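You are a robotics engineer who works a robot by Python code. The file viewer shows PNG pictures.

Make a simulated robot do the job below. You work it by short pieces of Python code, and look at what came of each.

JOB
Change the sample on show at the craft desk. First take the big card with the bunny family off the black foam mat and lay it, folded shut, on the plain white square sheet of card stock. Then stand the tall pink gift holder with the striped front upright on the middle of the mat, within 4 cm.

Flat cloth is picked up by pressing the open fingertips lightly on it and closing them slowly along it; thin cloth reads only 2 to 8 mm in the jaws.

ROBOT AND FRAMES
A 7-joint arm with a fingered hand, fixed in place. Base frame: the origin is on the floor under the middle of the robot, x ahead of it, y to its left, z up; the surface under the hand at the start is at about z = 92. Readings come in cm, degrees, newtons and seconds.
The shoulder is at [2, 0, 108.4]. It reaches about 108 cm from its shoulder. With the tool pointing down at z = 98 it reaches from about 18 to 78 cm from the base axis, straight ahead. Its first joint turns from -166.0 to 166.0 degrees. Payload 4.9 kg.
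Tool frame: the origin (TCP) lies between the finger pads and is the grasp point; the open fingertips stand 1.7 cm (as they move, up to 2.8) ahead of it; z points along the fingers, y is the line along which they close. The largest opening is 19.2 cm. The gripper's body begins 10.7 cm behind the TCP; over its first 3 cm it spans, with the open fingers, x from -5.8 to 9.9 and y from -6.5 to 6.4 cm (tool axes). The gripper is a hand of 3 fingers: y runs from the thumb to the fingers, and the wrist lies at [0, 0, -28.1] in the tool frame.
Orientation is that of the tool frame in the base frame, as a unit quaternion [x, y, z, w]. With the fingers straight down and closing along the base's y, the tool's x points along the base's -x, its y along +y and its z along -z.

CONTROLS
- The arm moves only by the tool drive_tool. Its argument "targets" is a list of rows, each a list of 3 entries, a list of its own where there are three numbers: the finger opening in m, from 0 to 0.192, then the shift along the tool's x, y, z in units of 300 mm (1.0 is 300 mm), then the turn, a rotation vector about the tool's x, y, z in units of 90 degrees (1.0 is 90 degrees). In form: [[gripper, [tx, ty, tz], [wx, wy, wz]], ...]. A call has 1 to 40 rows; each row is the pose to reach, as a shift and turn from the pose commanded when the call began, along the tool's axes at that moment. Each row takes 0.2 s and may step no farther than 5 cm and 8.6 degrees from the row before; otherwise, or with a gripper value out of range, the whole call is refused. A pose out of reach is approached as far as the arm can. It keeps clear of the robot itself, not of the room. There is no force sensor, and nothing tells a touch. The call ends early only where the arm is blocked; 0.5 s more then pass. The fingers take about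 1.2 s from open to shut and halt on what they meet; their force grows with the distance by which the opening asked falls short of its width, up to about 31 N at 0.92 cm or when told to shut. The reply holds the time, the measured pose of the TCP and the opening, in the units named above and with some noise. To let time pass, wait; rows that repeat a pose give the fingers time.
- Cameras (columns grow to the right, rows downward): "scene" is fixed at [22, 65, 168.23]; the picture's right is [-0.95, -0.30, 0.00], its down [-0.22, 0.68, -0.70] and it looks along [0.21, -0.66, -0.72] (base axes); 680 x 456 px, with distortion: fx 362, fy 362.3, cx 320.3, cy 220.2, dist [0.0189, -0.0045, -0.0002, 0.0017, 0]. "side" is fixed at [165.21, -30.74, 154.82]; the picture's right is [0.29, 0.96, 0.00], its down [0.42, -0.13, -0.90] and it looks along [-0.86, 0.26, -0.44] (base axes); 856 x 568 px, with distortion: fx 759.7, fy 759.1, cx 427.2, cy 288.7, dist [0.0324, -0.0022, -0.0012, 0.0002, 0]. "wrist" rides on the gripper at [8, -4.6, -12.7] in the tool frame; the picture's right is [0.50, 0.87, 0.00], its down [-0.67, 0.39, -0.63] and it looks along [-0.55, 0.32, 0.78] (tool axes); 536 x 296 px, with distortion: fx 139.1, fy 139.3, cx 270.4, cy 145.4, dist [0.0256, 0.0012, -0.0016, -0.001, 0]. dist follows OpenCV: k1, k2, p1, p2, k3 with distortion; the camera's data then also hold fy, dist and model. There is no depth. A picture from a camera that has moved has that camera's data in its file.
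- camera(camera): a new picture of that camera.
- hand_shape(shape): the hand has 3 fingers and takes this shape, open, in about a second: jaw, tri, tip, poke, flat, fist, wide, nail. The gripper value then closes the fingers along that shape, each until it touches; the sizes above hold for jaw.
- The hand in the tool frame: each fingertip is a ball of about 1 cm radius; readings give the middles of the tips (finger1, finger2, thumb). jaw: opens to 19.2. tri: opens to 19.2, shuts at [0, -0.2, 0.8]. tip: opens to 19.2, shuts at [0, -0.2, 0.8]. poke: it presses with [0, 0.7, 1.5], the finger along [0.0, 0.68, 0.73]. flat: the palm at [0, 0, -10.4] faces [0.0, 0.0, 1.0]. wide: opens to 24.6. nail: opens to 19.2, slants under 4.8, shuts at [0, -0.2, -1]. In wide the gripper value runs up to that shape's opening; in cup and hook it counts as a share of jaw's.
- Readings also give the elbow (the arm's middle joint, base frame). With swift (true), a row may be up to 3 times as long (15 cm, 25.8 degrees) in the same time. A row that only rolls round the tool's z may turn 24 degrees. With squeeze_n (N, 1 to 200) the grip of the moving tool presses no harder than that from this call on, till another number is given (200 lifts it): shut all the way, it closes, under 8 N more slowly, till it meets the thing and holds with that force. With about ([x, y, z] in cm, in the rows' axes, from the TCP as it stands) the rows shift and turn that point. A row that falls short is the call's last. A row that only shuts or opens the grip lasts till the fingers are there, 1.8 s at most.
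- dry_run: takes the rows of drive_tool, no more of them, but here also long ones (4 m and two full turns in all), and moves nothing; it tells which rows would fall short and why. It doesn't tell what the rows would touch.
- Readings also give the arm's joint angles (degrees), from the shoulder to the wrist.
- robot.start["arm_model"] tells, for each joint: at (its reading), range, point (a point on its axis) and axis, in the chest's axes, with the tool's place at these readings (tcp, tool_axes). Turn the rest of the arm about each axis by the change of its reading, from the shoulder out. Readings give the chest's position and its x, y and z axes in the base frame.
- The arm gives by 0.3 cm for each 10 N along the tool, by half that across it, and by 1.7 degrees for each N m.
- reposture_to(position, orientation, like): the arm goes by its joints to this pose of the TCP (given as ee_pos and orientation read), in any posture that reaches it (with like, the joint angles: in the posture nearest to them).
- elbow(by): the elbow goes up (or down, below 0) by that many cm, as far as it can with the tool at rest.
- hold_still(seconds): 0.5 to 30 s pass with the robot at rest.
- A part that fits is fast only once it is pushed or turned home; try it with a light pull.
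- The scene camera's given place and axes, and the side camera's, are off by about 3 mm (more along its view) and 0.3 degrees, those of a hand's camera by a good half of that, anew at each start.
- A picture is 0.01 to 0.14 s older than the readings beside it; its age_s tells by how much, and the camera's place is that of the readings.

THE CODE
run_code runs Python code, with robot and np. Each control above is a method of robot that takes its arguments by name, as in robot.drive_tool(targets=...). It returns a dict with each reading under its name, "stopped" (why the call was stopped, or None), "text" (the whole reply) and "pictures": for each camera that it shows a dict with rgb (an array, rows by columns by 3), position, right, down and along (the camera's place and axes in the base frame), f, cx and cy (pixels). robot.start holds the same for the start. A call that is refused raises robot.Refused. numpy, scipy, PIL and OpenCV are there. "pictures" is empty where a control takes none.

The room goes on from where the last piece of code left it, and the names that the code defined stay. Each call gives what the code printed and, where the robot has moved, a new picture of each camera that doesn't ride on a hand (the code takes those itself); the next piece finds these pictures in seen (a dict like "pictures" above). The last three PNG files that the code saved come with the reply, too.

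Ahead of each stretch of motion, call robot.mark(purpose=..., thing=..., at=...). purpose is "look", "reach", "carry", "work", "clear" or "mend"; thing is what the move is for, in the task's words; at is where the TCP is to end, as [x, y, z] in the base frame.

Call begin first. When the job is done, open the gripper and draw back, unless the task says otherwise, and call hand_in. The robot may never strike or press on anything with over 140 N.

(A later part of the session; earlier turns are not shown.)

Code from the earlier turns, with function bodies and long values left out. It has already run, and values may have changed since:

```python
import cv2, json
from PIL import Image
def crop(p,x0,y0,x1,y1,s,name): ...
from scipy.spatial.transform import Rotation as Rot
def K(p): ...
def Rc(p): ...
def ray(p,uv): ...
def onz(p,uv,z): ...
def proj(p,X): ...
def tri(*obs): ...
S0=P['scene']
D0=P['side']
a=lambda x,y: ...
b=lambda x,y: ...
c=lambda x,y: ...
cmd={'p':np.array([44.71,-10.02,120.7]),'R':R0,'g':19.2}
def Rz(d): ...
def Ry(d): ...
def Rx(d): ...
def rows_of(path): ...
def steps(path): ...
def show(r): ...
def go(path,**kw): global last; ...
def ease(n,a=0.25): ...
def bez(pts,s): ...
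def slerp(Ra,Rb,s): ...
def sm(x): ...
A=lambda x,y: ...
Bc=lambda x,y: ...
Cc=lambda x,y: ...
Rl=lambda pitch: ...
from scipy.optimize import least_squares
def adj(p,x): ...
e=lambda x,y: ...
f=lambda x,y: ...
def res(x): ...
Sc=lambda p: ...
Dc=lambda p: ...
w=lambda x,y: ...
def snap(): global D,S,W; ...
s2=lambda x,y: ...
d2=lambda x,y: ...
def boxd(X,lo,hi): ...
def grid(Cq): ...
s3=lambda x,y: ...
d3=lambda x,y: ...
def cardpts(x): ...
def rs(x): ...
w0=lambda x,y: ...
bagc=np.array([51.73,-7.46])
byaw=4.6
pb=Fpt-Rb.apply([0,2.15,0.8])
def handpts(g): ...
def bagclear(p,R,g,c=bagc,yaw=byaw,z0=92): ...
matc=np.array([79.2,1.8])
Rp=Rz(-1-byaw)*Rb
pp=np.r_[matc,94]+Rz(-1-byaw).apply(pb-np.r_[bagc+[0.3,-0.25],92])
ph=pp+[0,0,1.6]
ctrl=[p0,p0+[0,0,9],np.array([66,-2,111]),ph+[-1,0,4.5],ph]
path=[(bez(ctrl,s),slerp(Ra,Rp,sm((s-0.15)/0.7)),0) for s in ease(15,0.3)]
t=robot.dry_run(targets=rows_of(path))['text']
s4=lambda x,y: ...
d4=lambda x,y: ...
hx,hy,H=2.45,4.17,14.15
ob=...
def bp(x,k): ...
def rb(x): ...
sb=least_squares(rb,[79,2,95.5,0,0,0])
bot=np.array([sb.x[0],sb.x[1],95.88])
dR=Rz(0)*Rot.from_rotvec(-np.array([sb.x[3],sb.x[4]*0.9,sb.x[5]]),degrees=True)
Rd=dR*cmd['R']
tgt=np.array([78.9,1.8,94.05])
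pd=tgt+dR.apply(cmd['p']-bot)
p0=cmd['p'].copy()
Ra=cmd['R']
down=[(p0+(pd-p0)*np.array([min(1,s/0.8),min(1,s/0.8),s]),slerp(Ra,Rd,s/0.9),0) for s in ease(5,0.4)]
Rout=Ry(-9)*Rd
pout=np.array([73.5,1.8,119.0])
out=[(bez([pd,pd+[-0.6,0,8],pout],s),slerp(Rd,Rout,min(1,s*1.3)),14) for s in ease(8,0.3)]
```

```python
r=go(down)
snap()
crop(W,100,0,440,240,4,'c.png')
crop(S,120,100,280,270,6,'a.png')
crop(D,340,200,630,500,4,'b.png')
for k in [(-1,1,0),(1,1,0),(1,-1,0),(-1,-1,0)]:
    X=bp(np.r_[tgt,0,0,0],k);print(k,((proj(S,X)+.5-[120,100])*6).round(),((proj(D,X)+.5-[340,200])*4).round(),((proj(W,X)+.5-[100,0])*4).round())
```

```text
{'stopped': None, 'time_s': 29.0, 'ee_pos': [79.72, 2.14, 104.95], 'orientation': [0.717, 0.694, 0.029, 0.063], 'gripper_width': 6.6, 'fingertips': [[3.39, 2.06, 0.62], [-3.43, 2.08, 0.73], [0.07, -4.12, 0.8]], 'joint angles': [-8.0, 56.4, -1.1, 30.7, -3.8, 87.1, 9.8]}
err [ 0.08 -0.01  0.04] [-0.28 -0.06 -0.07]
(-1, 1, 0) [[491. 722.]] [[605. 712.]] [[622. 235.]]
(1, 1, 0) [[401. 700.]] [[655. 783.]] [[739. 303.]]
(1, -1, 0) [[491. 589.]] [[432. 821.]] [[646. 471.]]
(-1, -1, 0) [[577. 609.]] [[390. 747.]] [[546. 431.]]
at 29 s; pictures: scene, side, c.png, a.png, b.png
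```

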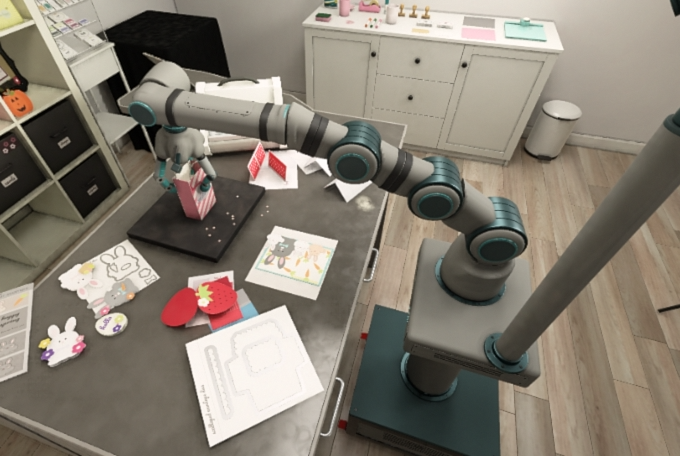

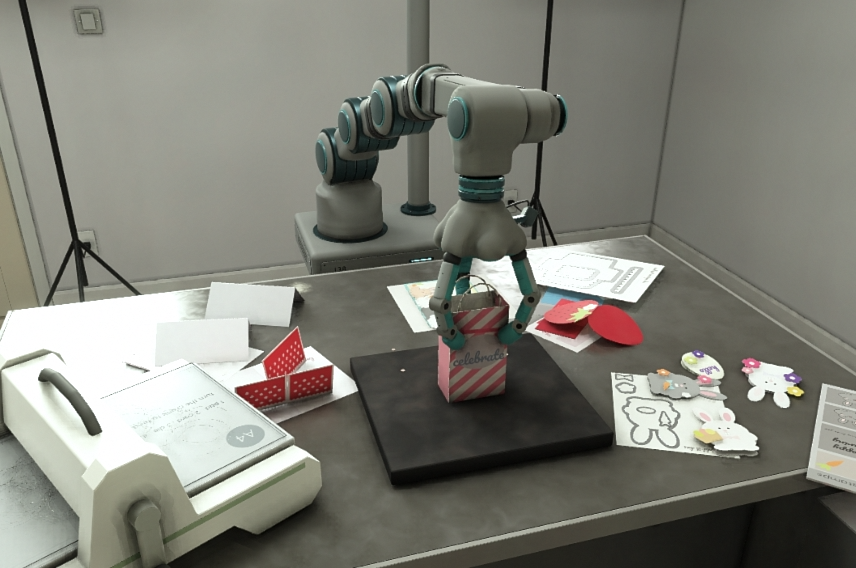

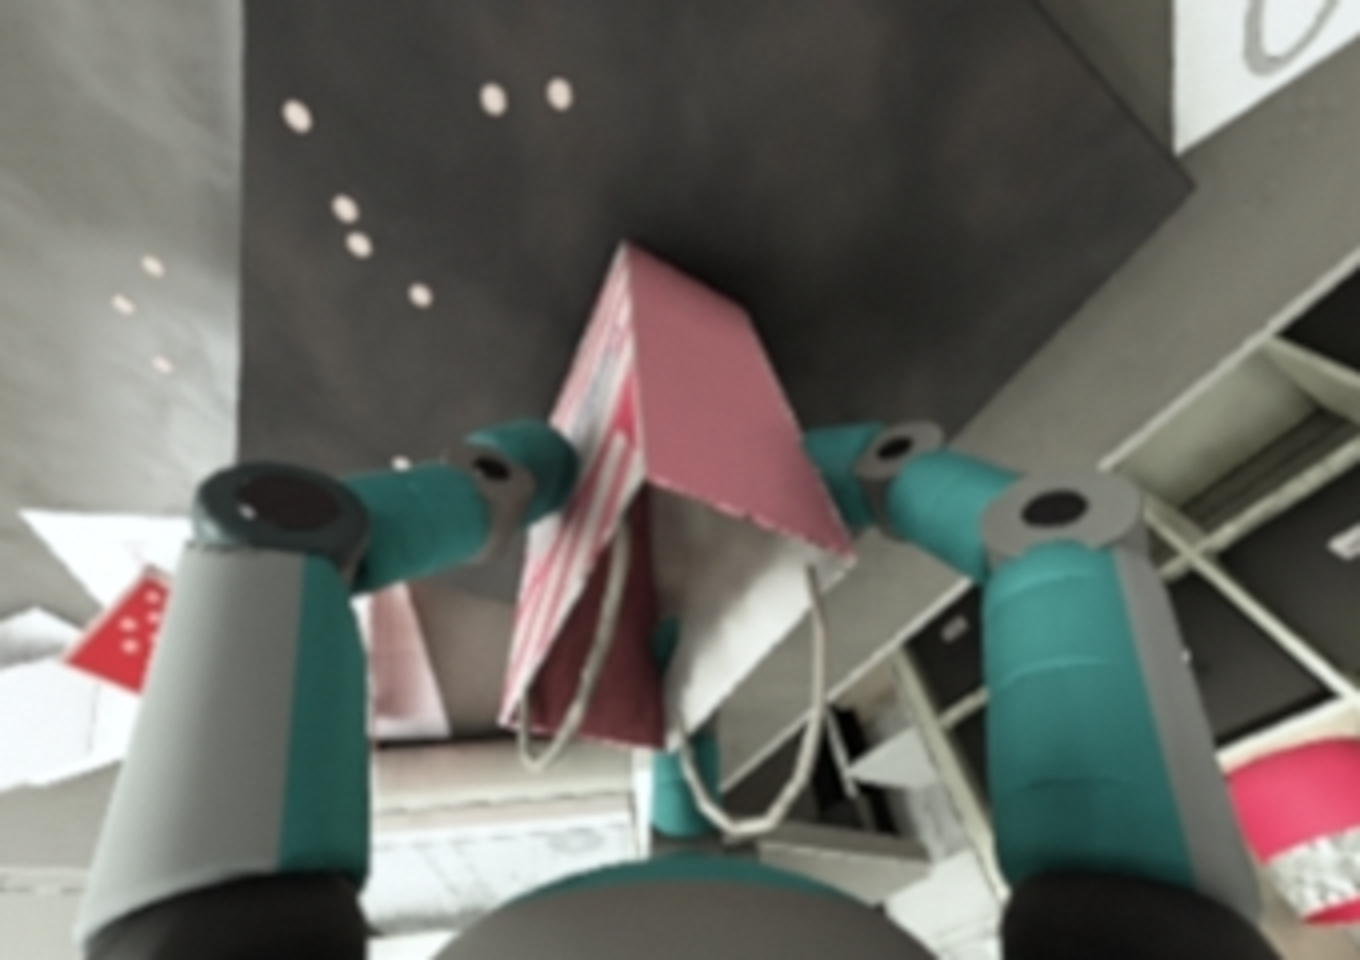

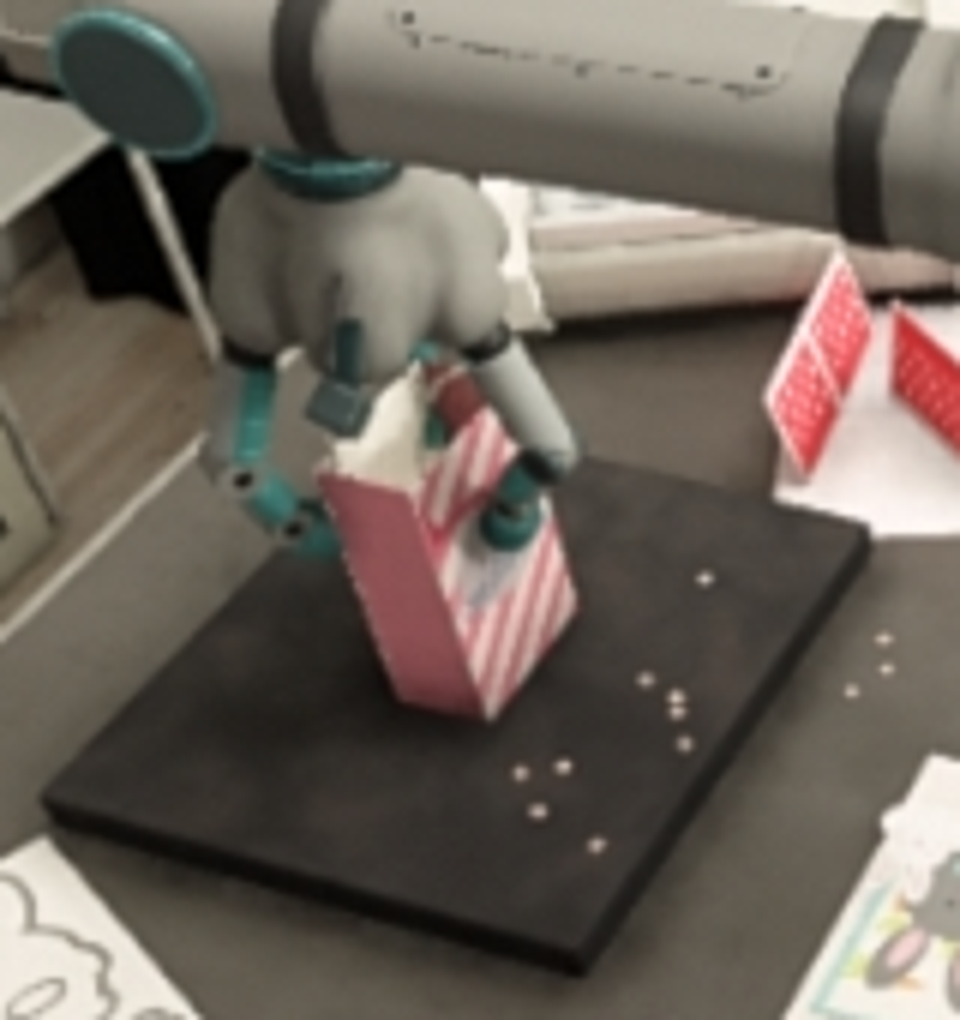

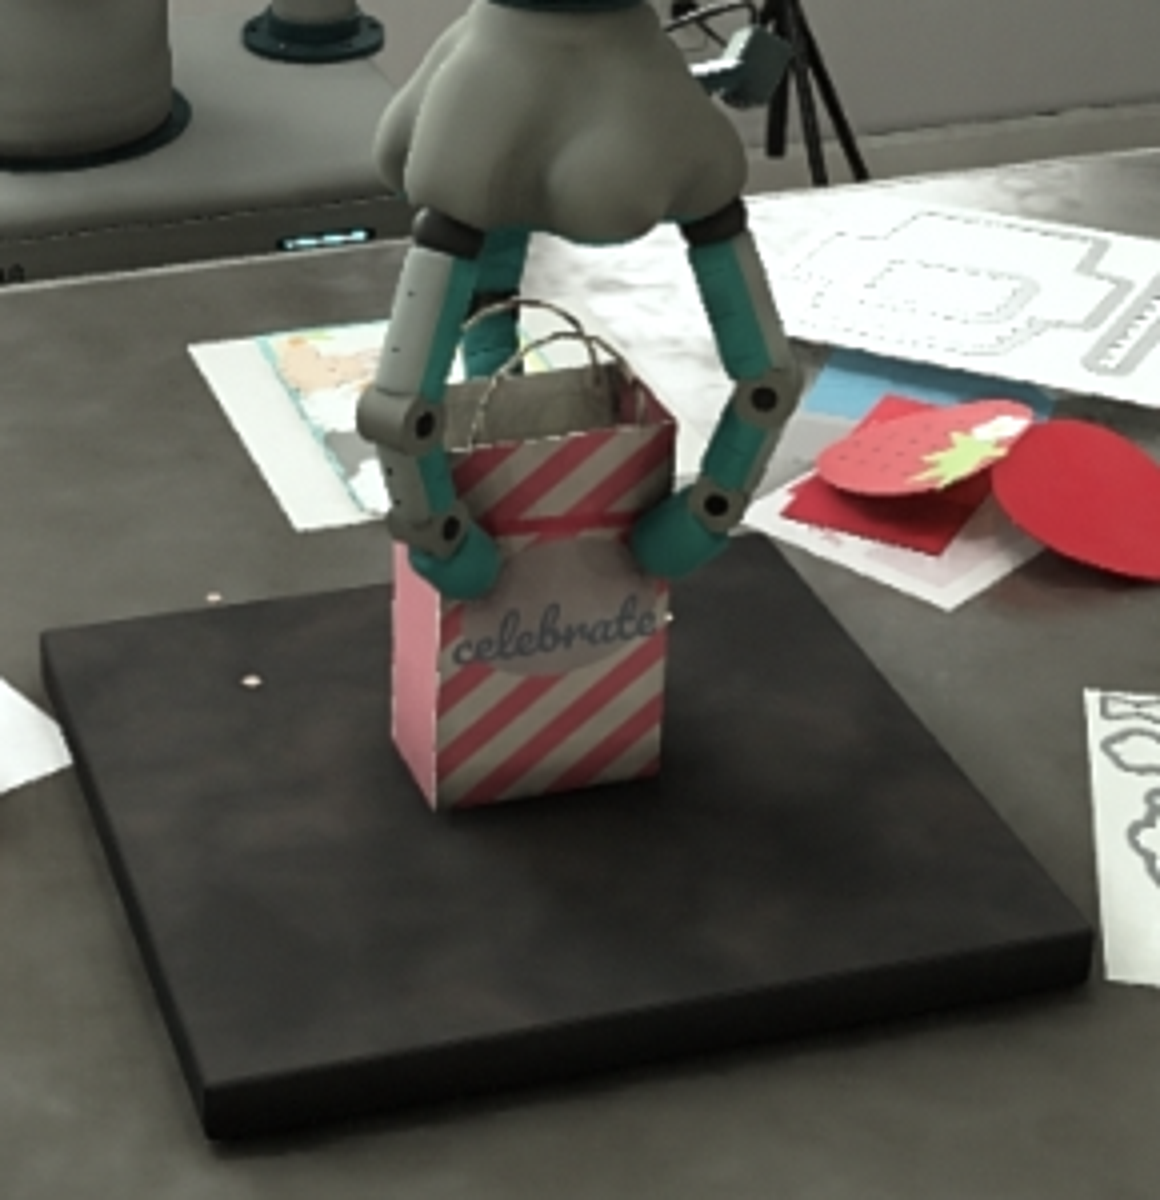

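```python
pout=np.array([68,1.8,122.0]);Rout=Ry(-7)*Rd
robot.mark(purpose='clear',thing='tall pink gift holder',at=[float(x) for x in pout])
out=[(bez([pd,pd+[-0.3,0,7],pd+[-3,0,14],pout],s),slerp(Rd,Rout,min(1,s*1.8)),14+5.2*sm(s)) for s in ease(9,0.3)]
for p,R,g in out: print(p.round(1),bagclear(p,R,g,tgt[:2],0,94.05))
path=[(pd,Rd,8.0),(pd,Rd,14)]+out
t=robot.dry_run(targets=rows_of(path))['text'];print(t,steps(path))
if t.startswith('every row'):
    r=go(path)
    snap()
    crop(W,100,0,440,240,4,'c.png')
    crop(S,120,110,360,320,5,'a.png')
    crop(D,340,200,630,500,4,'b.png')
```

```text
[ 79.6   2.2 105.8] 1.2
[ 79.3   2.2 108. ] 2.1
[ 78.7   2.1 110.9] 3.1
[ 77.6   2.1 113.6] 4.0
[ 76.1   2.1 116.2] 5.8
[ 74.    2.  118.5] 7.7
[ 71.4   1.9 120.4] 9.5
[ 69.    1.8 121.6] 10.6
[ 68.    1.8 122. ] 11.1
every row is in reach
fingertips at the last pose, as now bent (base frame): [[70.3, 5.2, 121.8], [70.1, -1.6, 121.9], [64.2, 1.9, 120.1]] [3.24 1.79]
{'stopped': None, 'time_s': 33.1, 'ee_pos': [68.03, 1.85, 121.87], 'orientation': [0.713, 0.689, 0.073, 0.103], 'gripper_width': 19.2, 'fingertips': [[9.17, 5.29, 0.84], [-9.15, 5.35, 0.83], [0.0, -10.62, 0.87]], 'joint angles': [-9.6, 19.9, 5.0, 59.1, -5.0, 82.2, 11.6]}
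err [ 0.03  0.05 -0.13] [-0.07  0.09 -0.  ]
at 33 s; pictures: scene, side, c.png, a.png, b.png
```

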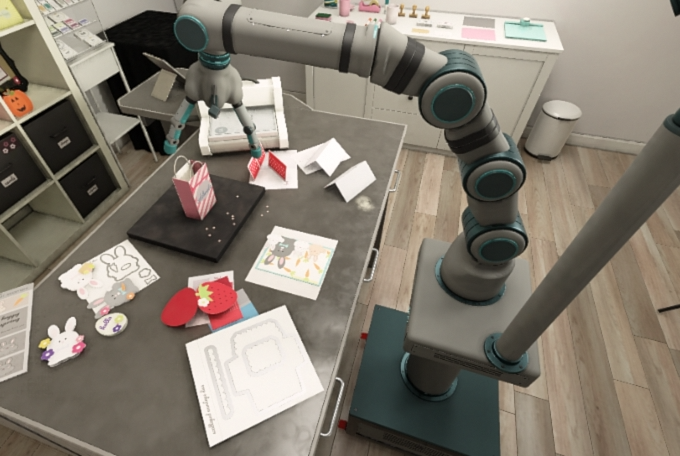

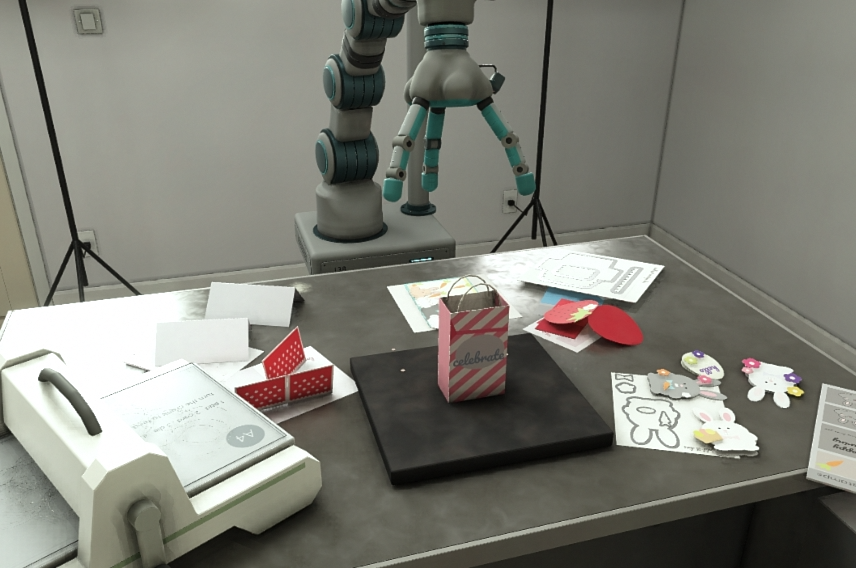

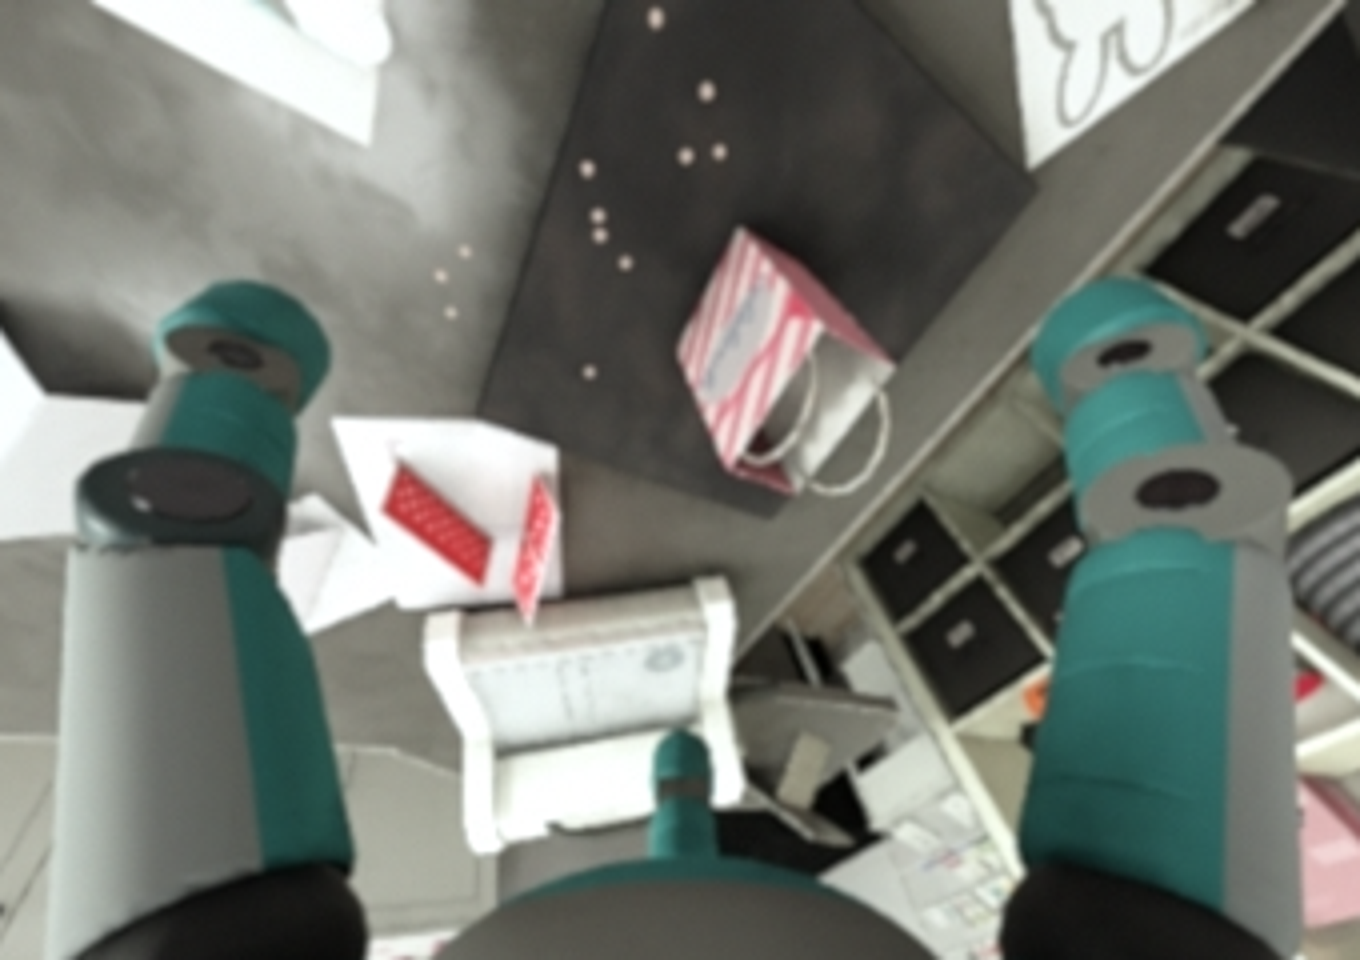

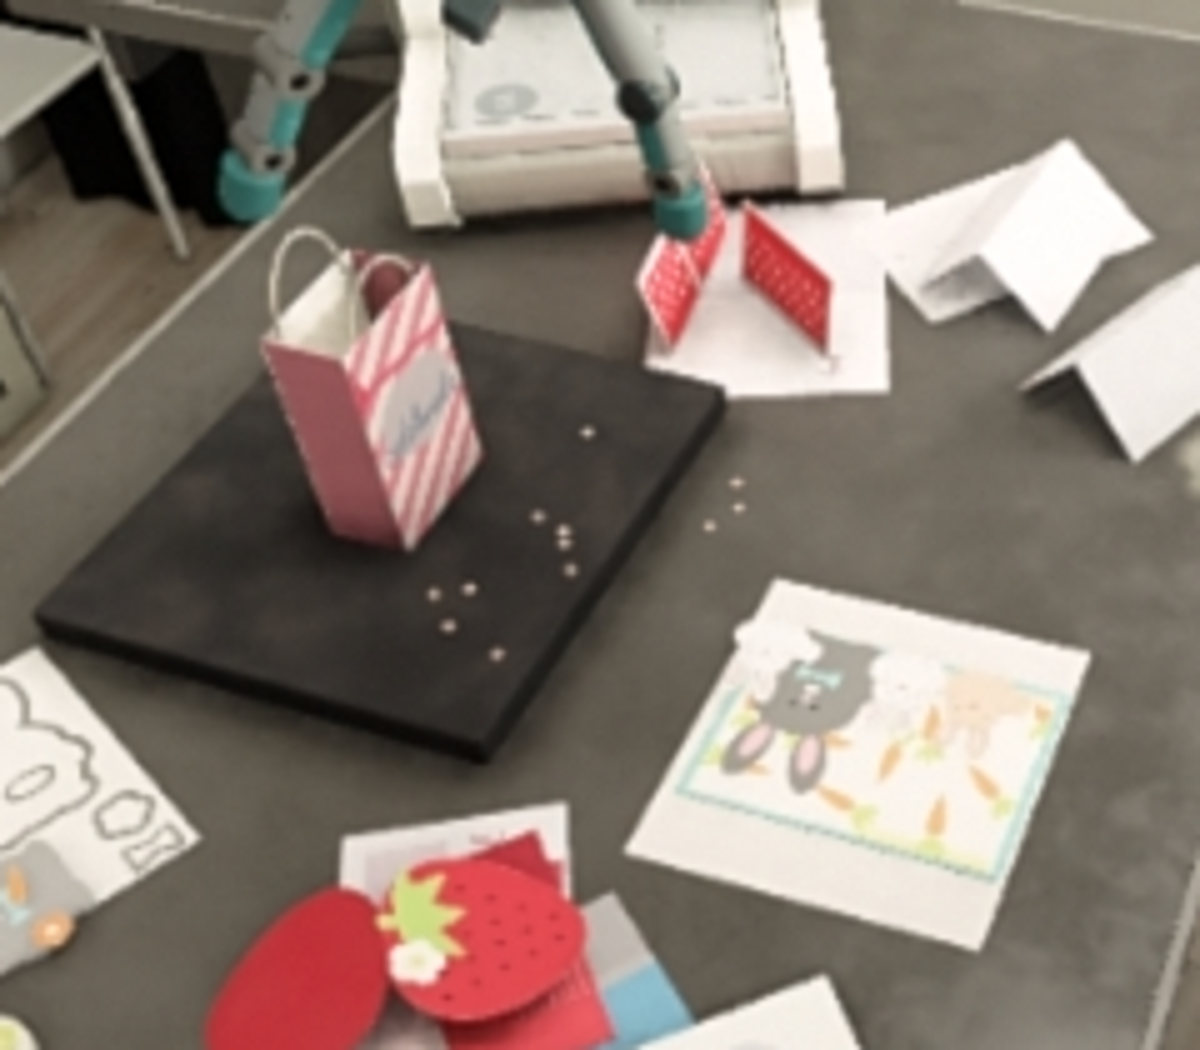

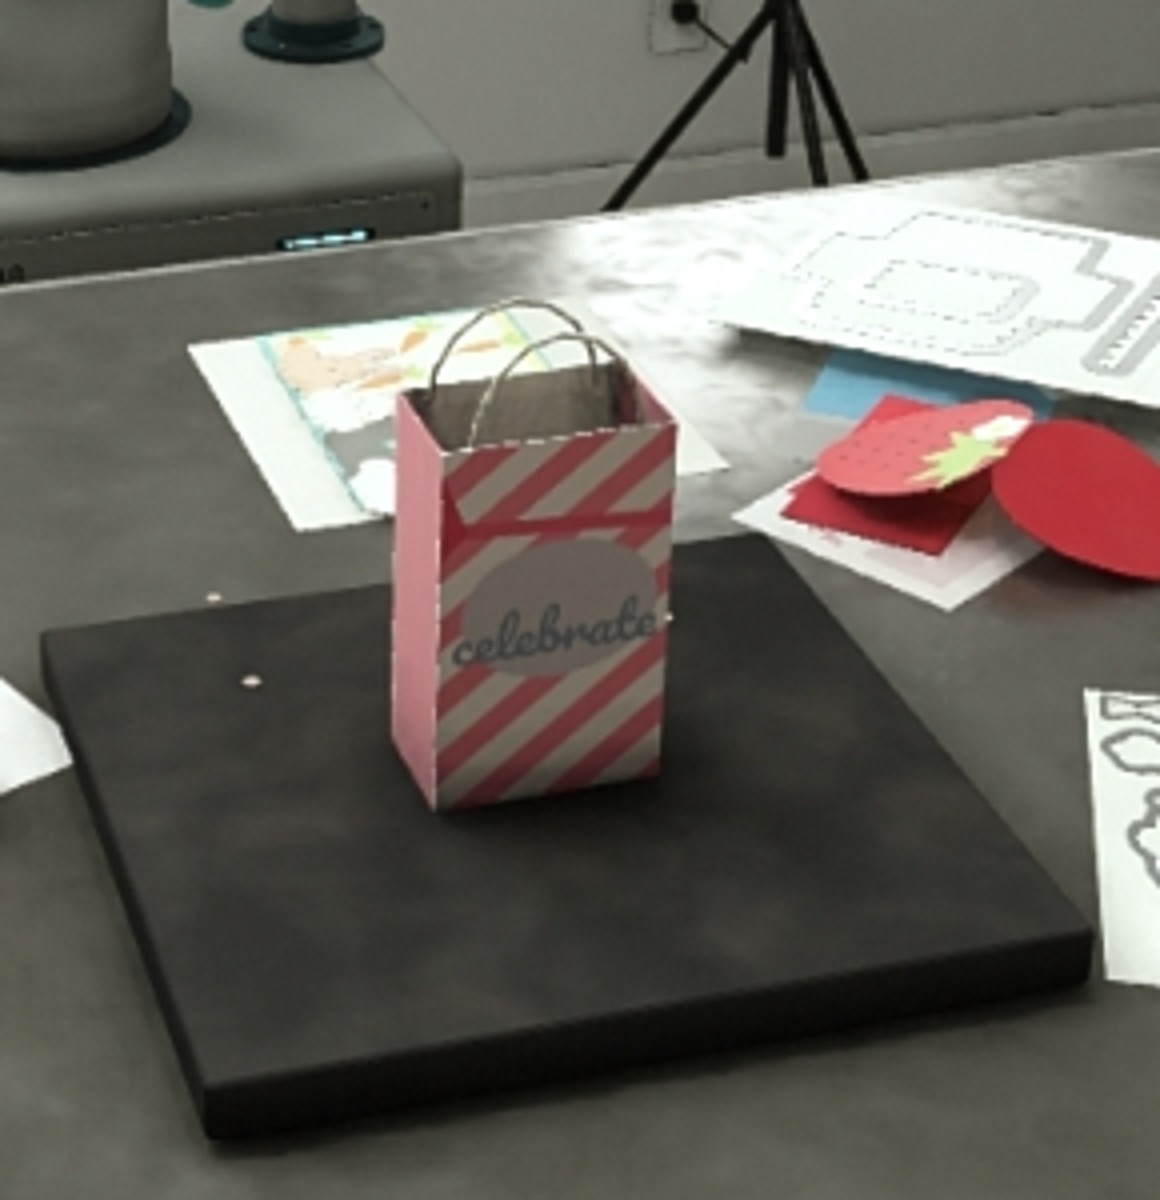

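```python
s5=lambda x,y:(120+x/5-.5,110+y/5-.5)
T=np.array([tri((S,s5(*u)),(D,d4(*v)))[0] for u,v in [((263,342),(678,424)),((341,360),(624,360)),((428,262),(397,393)),((350,250),(442,452))]])
print(T,'centre',T.mean(0),'off mat middle',np.linalg.norm(T.mean(0)[:2]-matc))
print('card corners',[onz(S,s5(*u),92.2).round(1) for u in [(677,792),(997,884),(1068,694)]])
print('sheet',[onz(S,s5(*u),92.0).round(1) for u in [(625,851),(980,951),(1092,655),(777,579)]])
for n,A0,A1 in [('a.png',S0,S),('b.png',D0,D)]:
    df=np.abs(cv2.GaussianBlur(A0['rgb'],(3,3),0).astype(int)-cv2.GaussianBlur(A1['rgb'],(3,3),0)).max(2)
    Image.fromarray(np.clip(df*3,0,255).astype(np.uint8)).save(n)
```

```text
[[ 81.18   6.14 108.31]
 [ 76.39   6.18 108.43]
 [ 76.42  -2.33 108.46]
 [ 81.08  -2.16 108.43]] centre [ 78.7675   1.9575 108.4075] off mat middle 0.4602852376516152
card corners [array([55.4, 15.7, 92.2]), array([37.8, 16.1, 92.2]), array([37.9,  3.2, 92.2])]
sheet [array([56.4, 19.8, 92. ]), array([37.5, 19.9, 92. ]), array([37.4, -0.1, 92. ]), array([56.4, -0.2, 92. ])]
at 33 s; pictures: a.png, b.png
```

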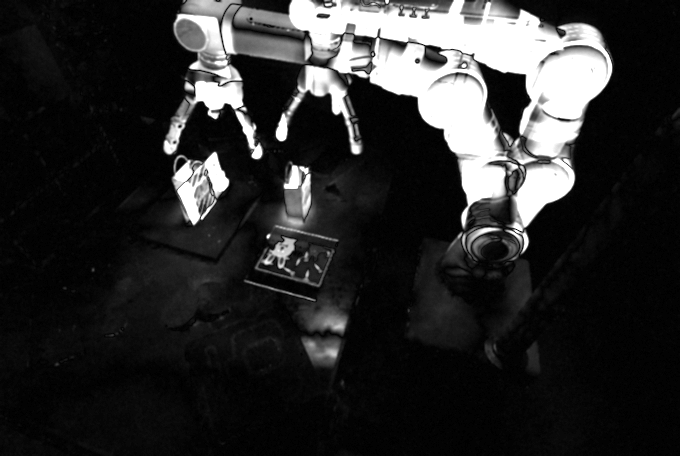

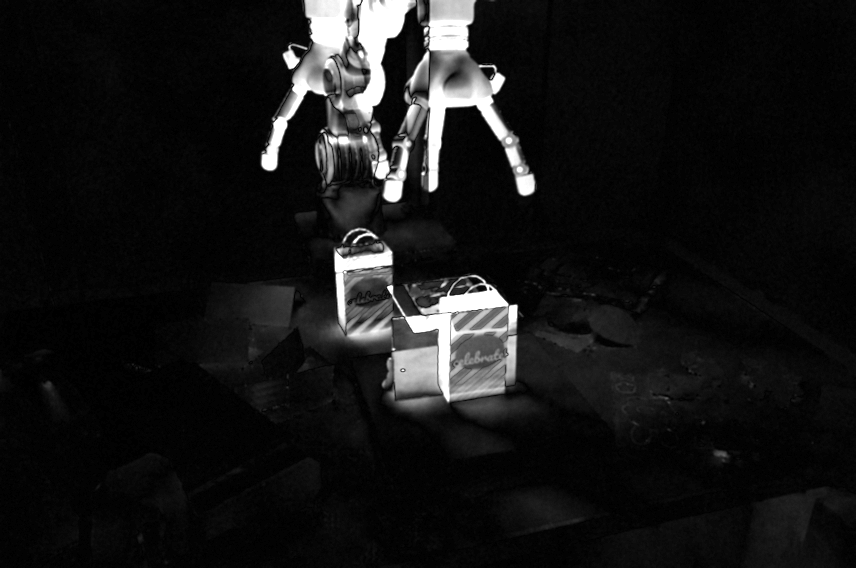

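Request:
hand_in()

```text
Handed in.
```

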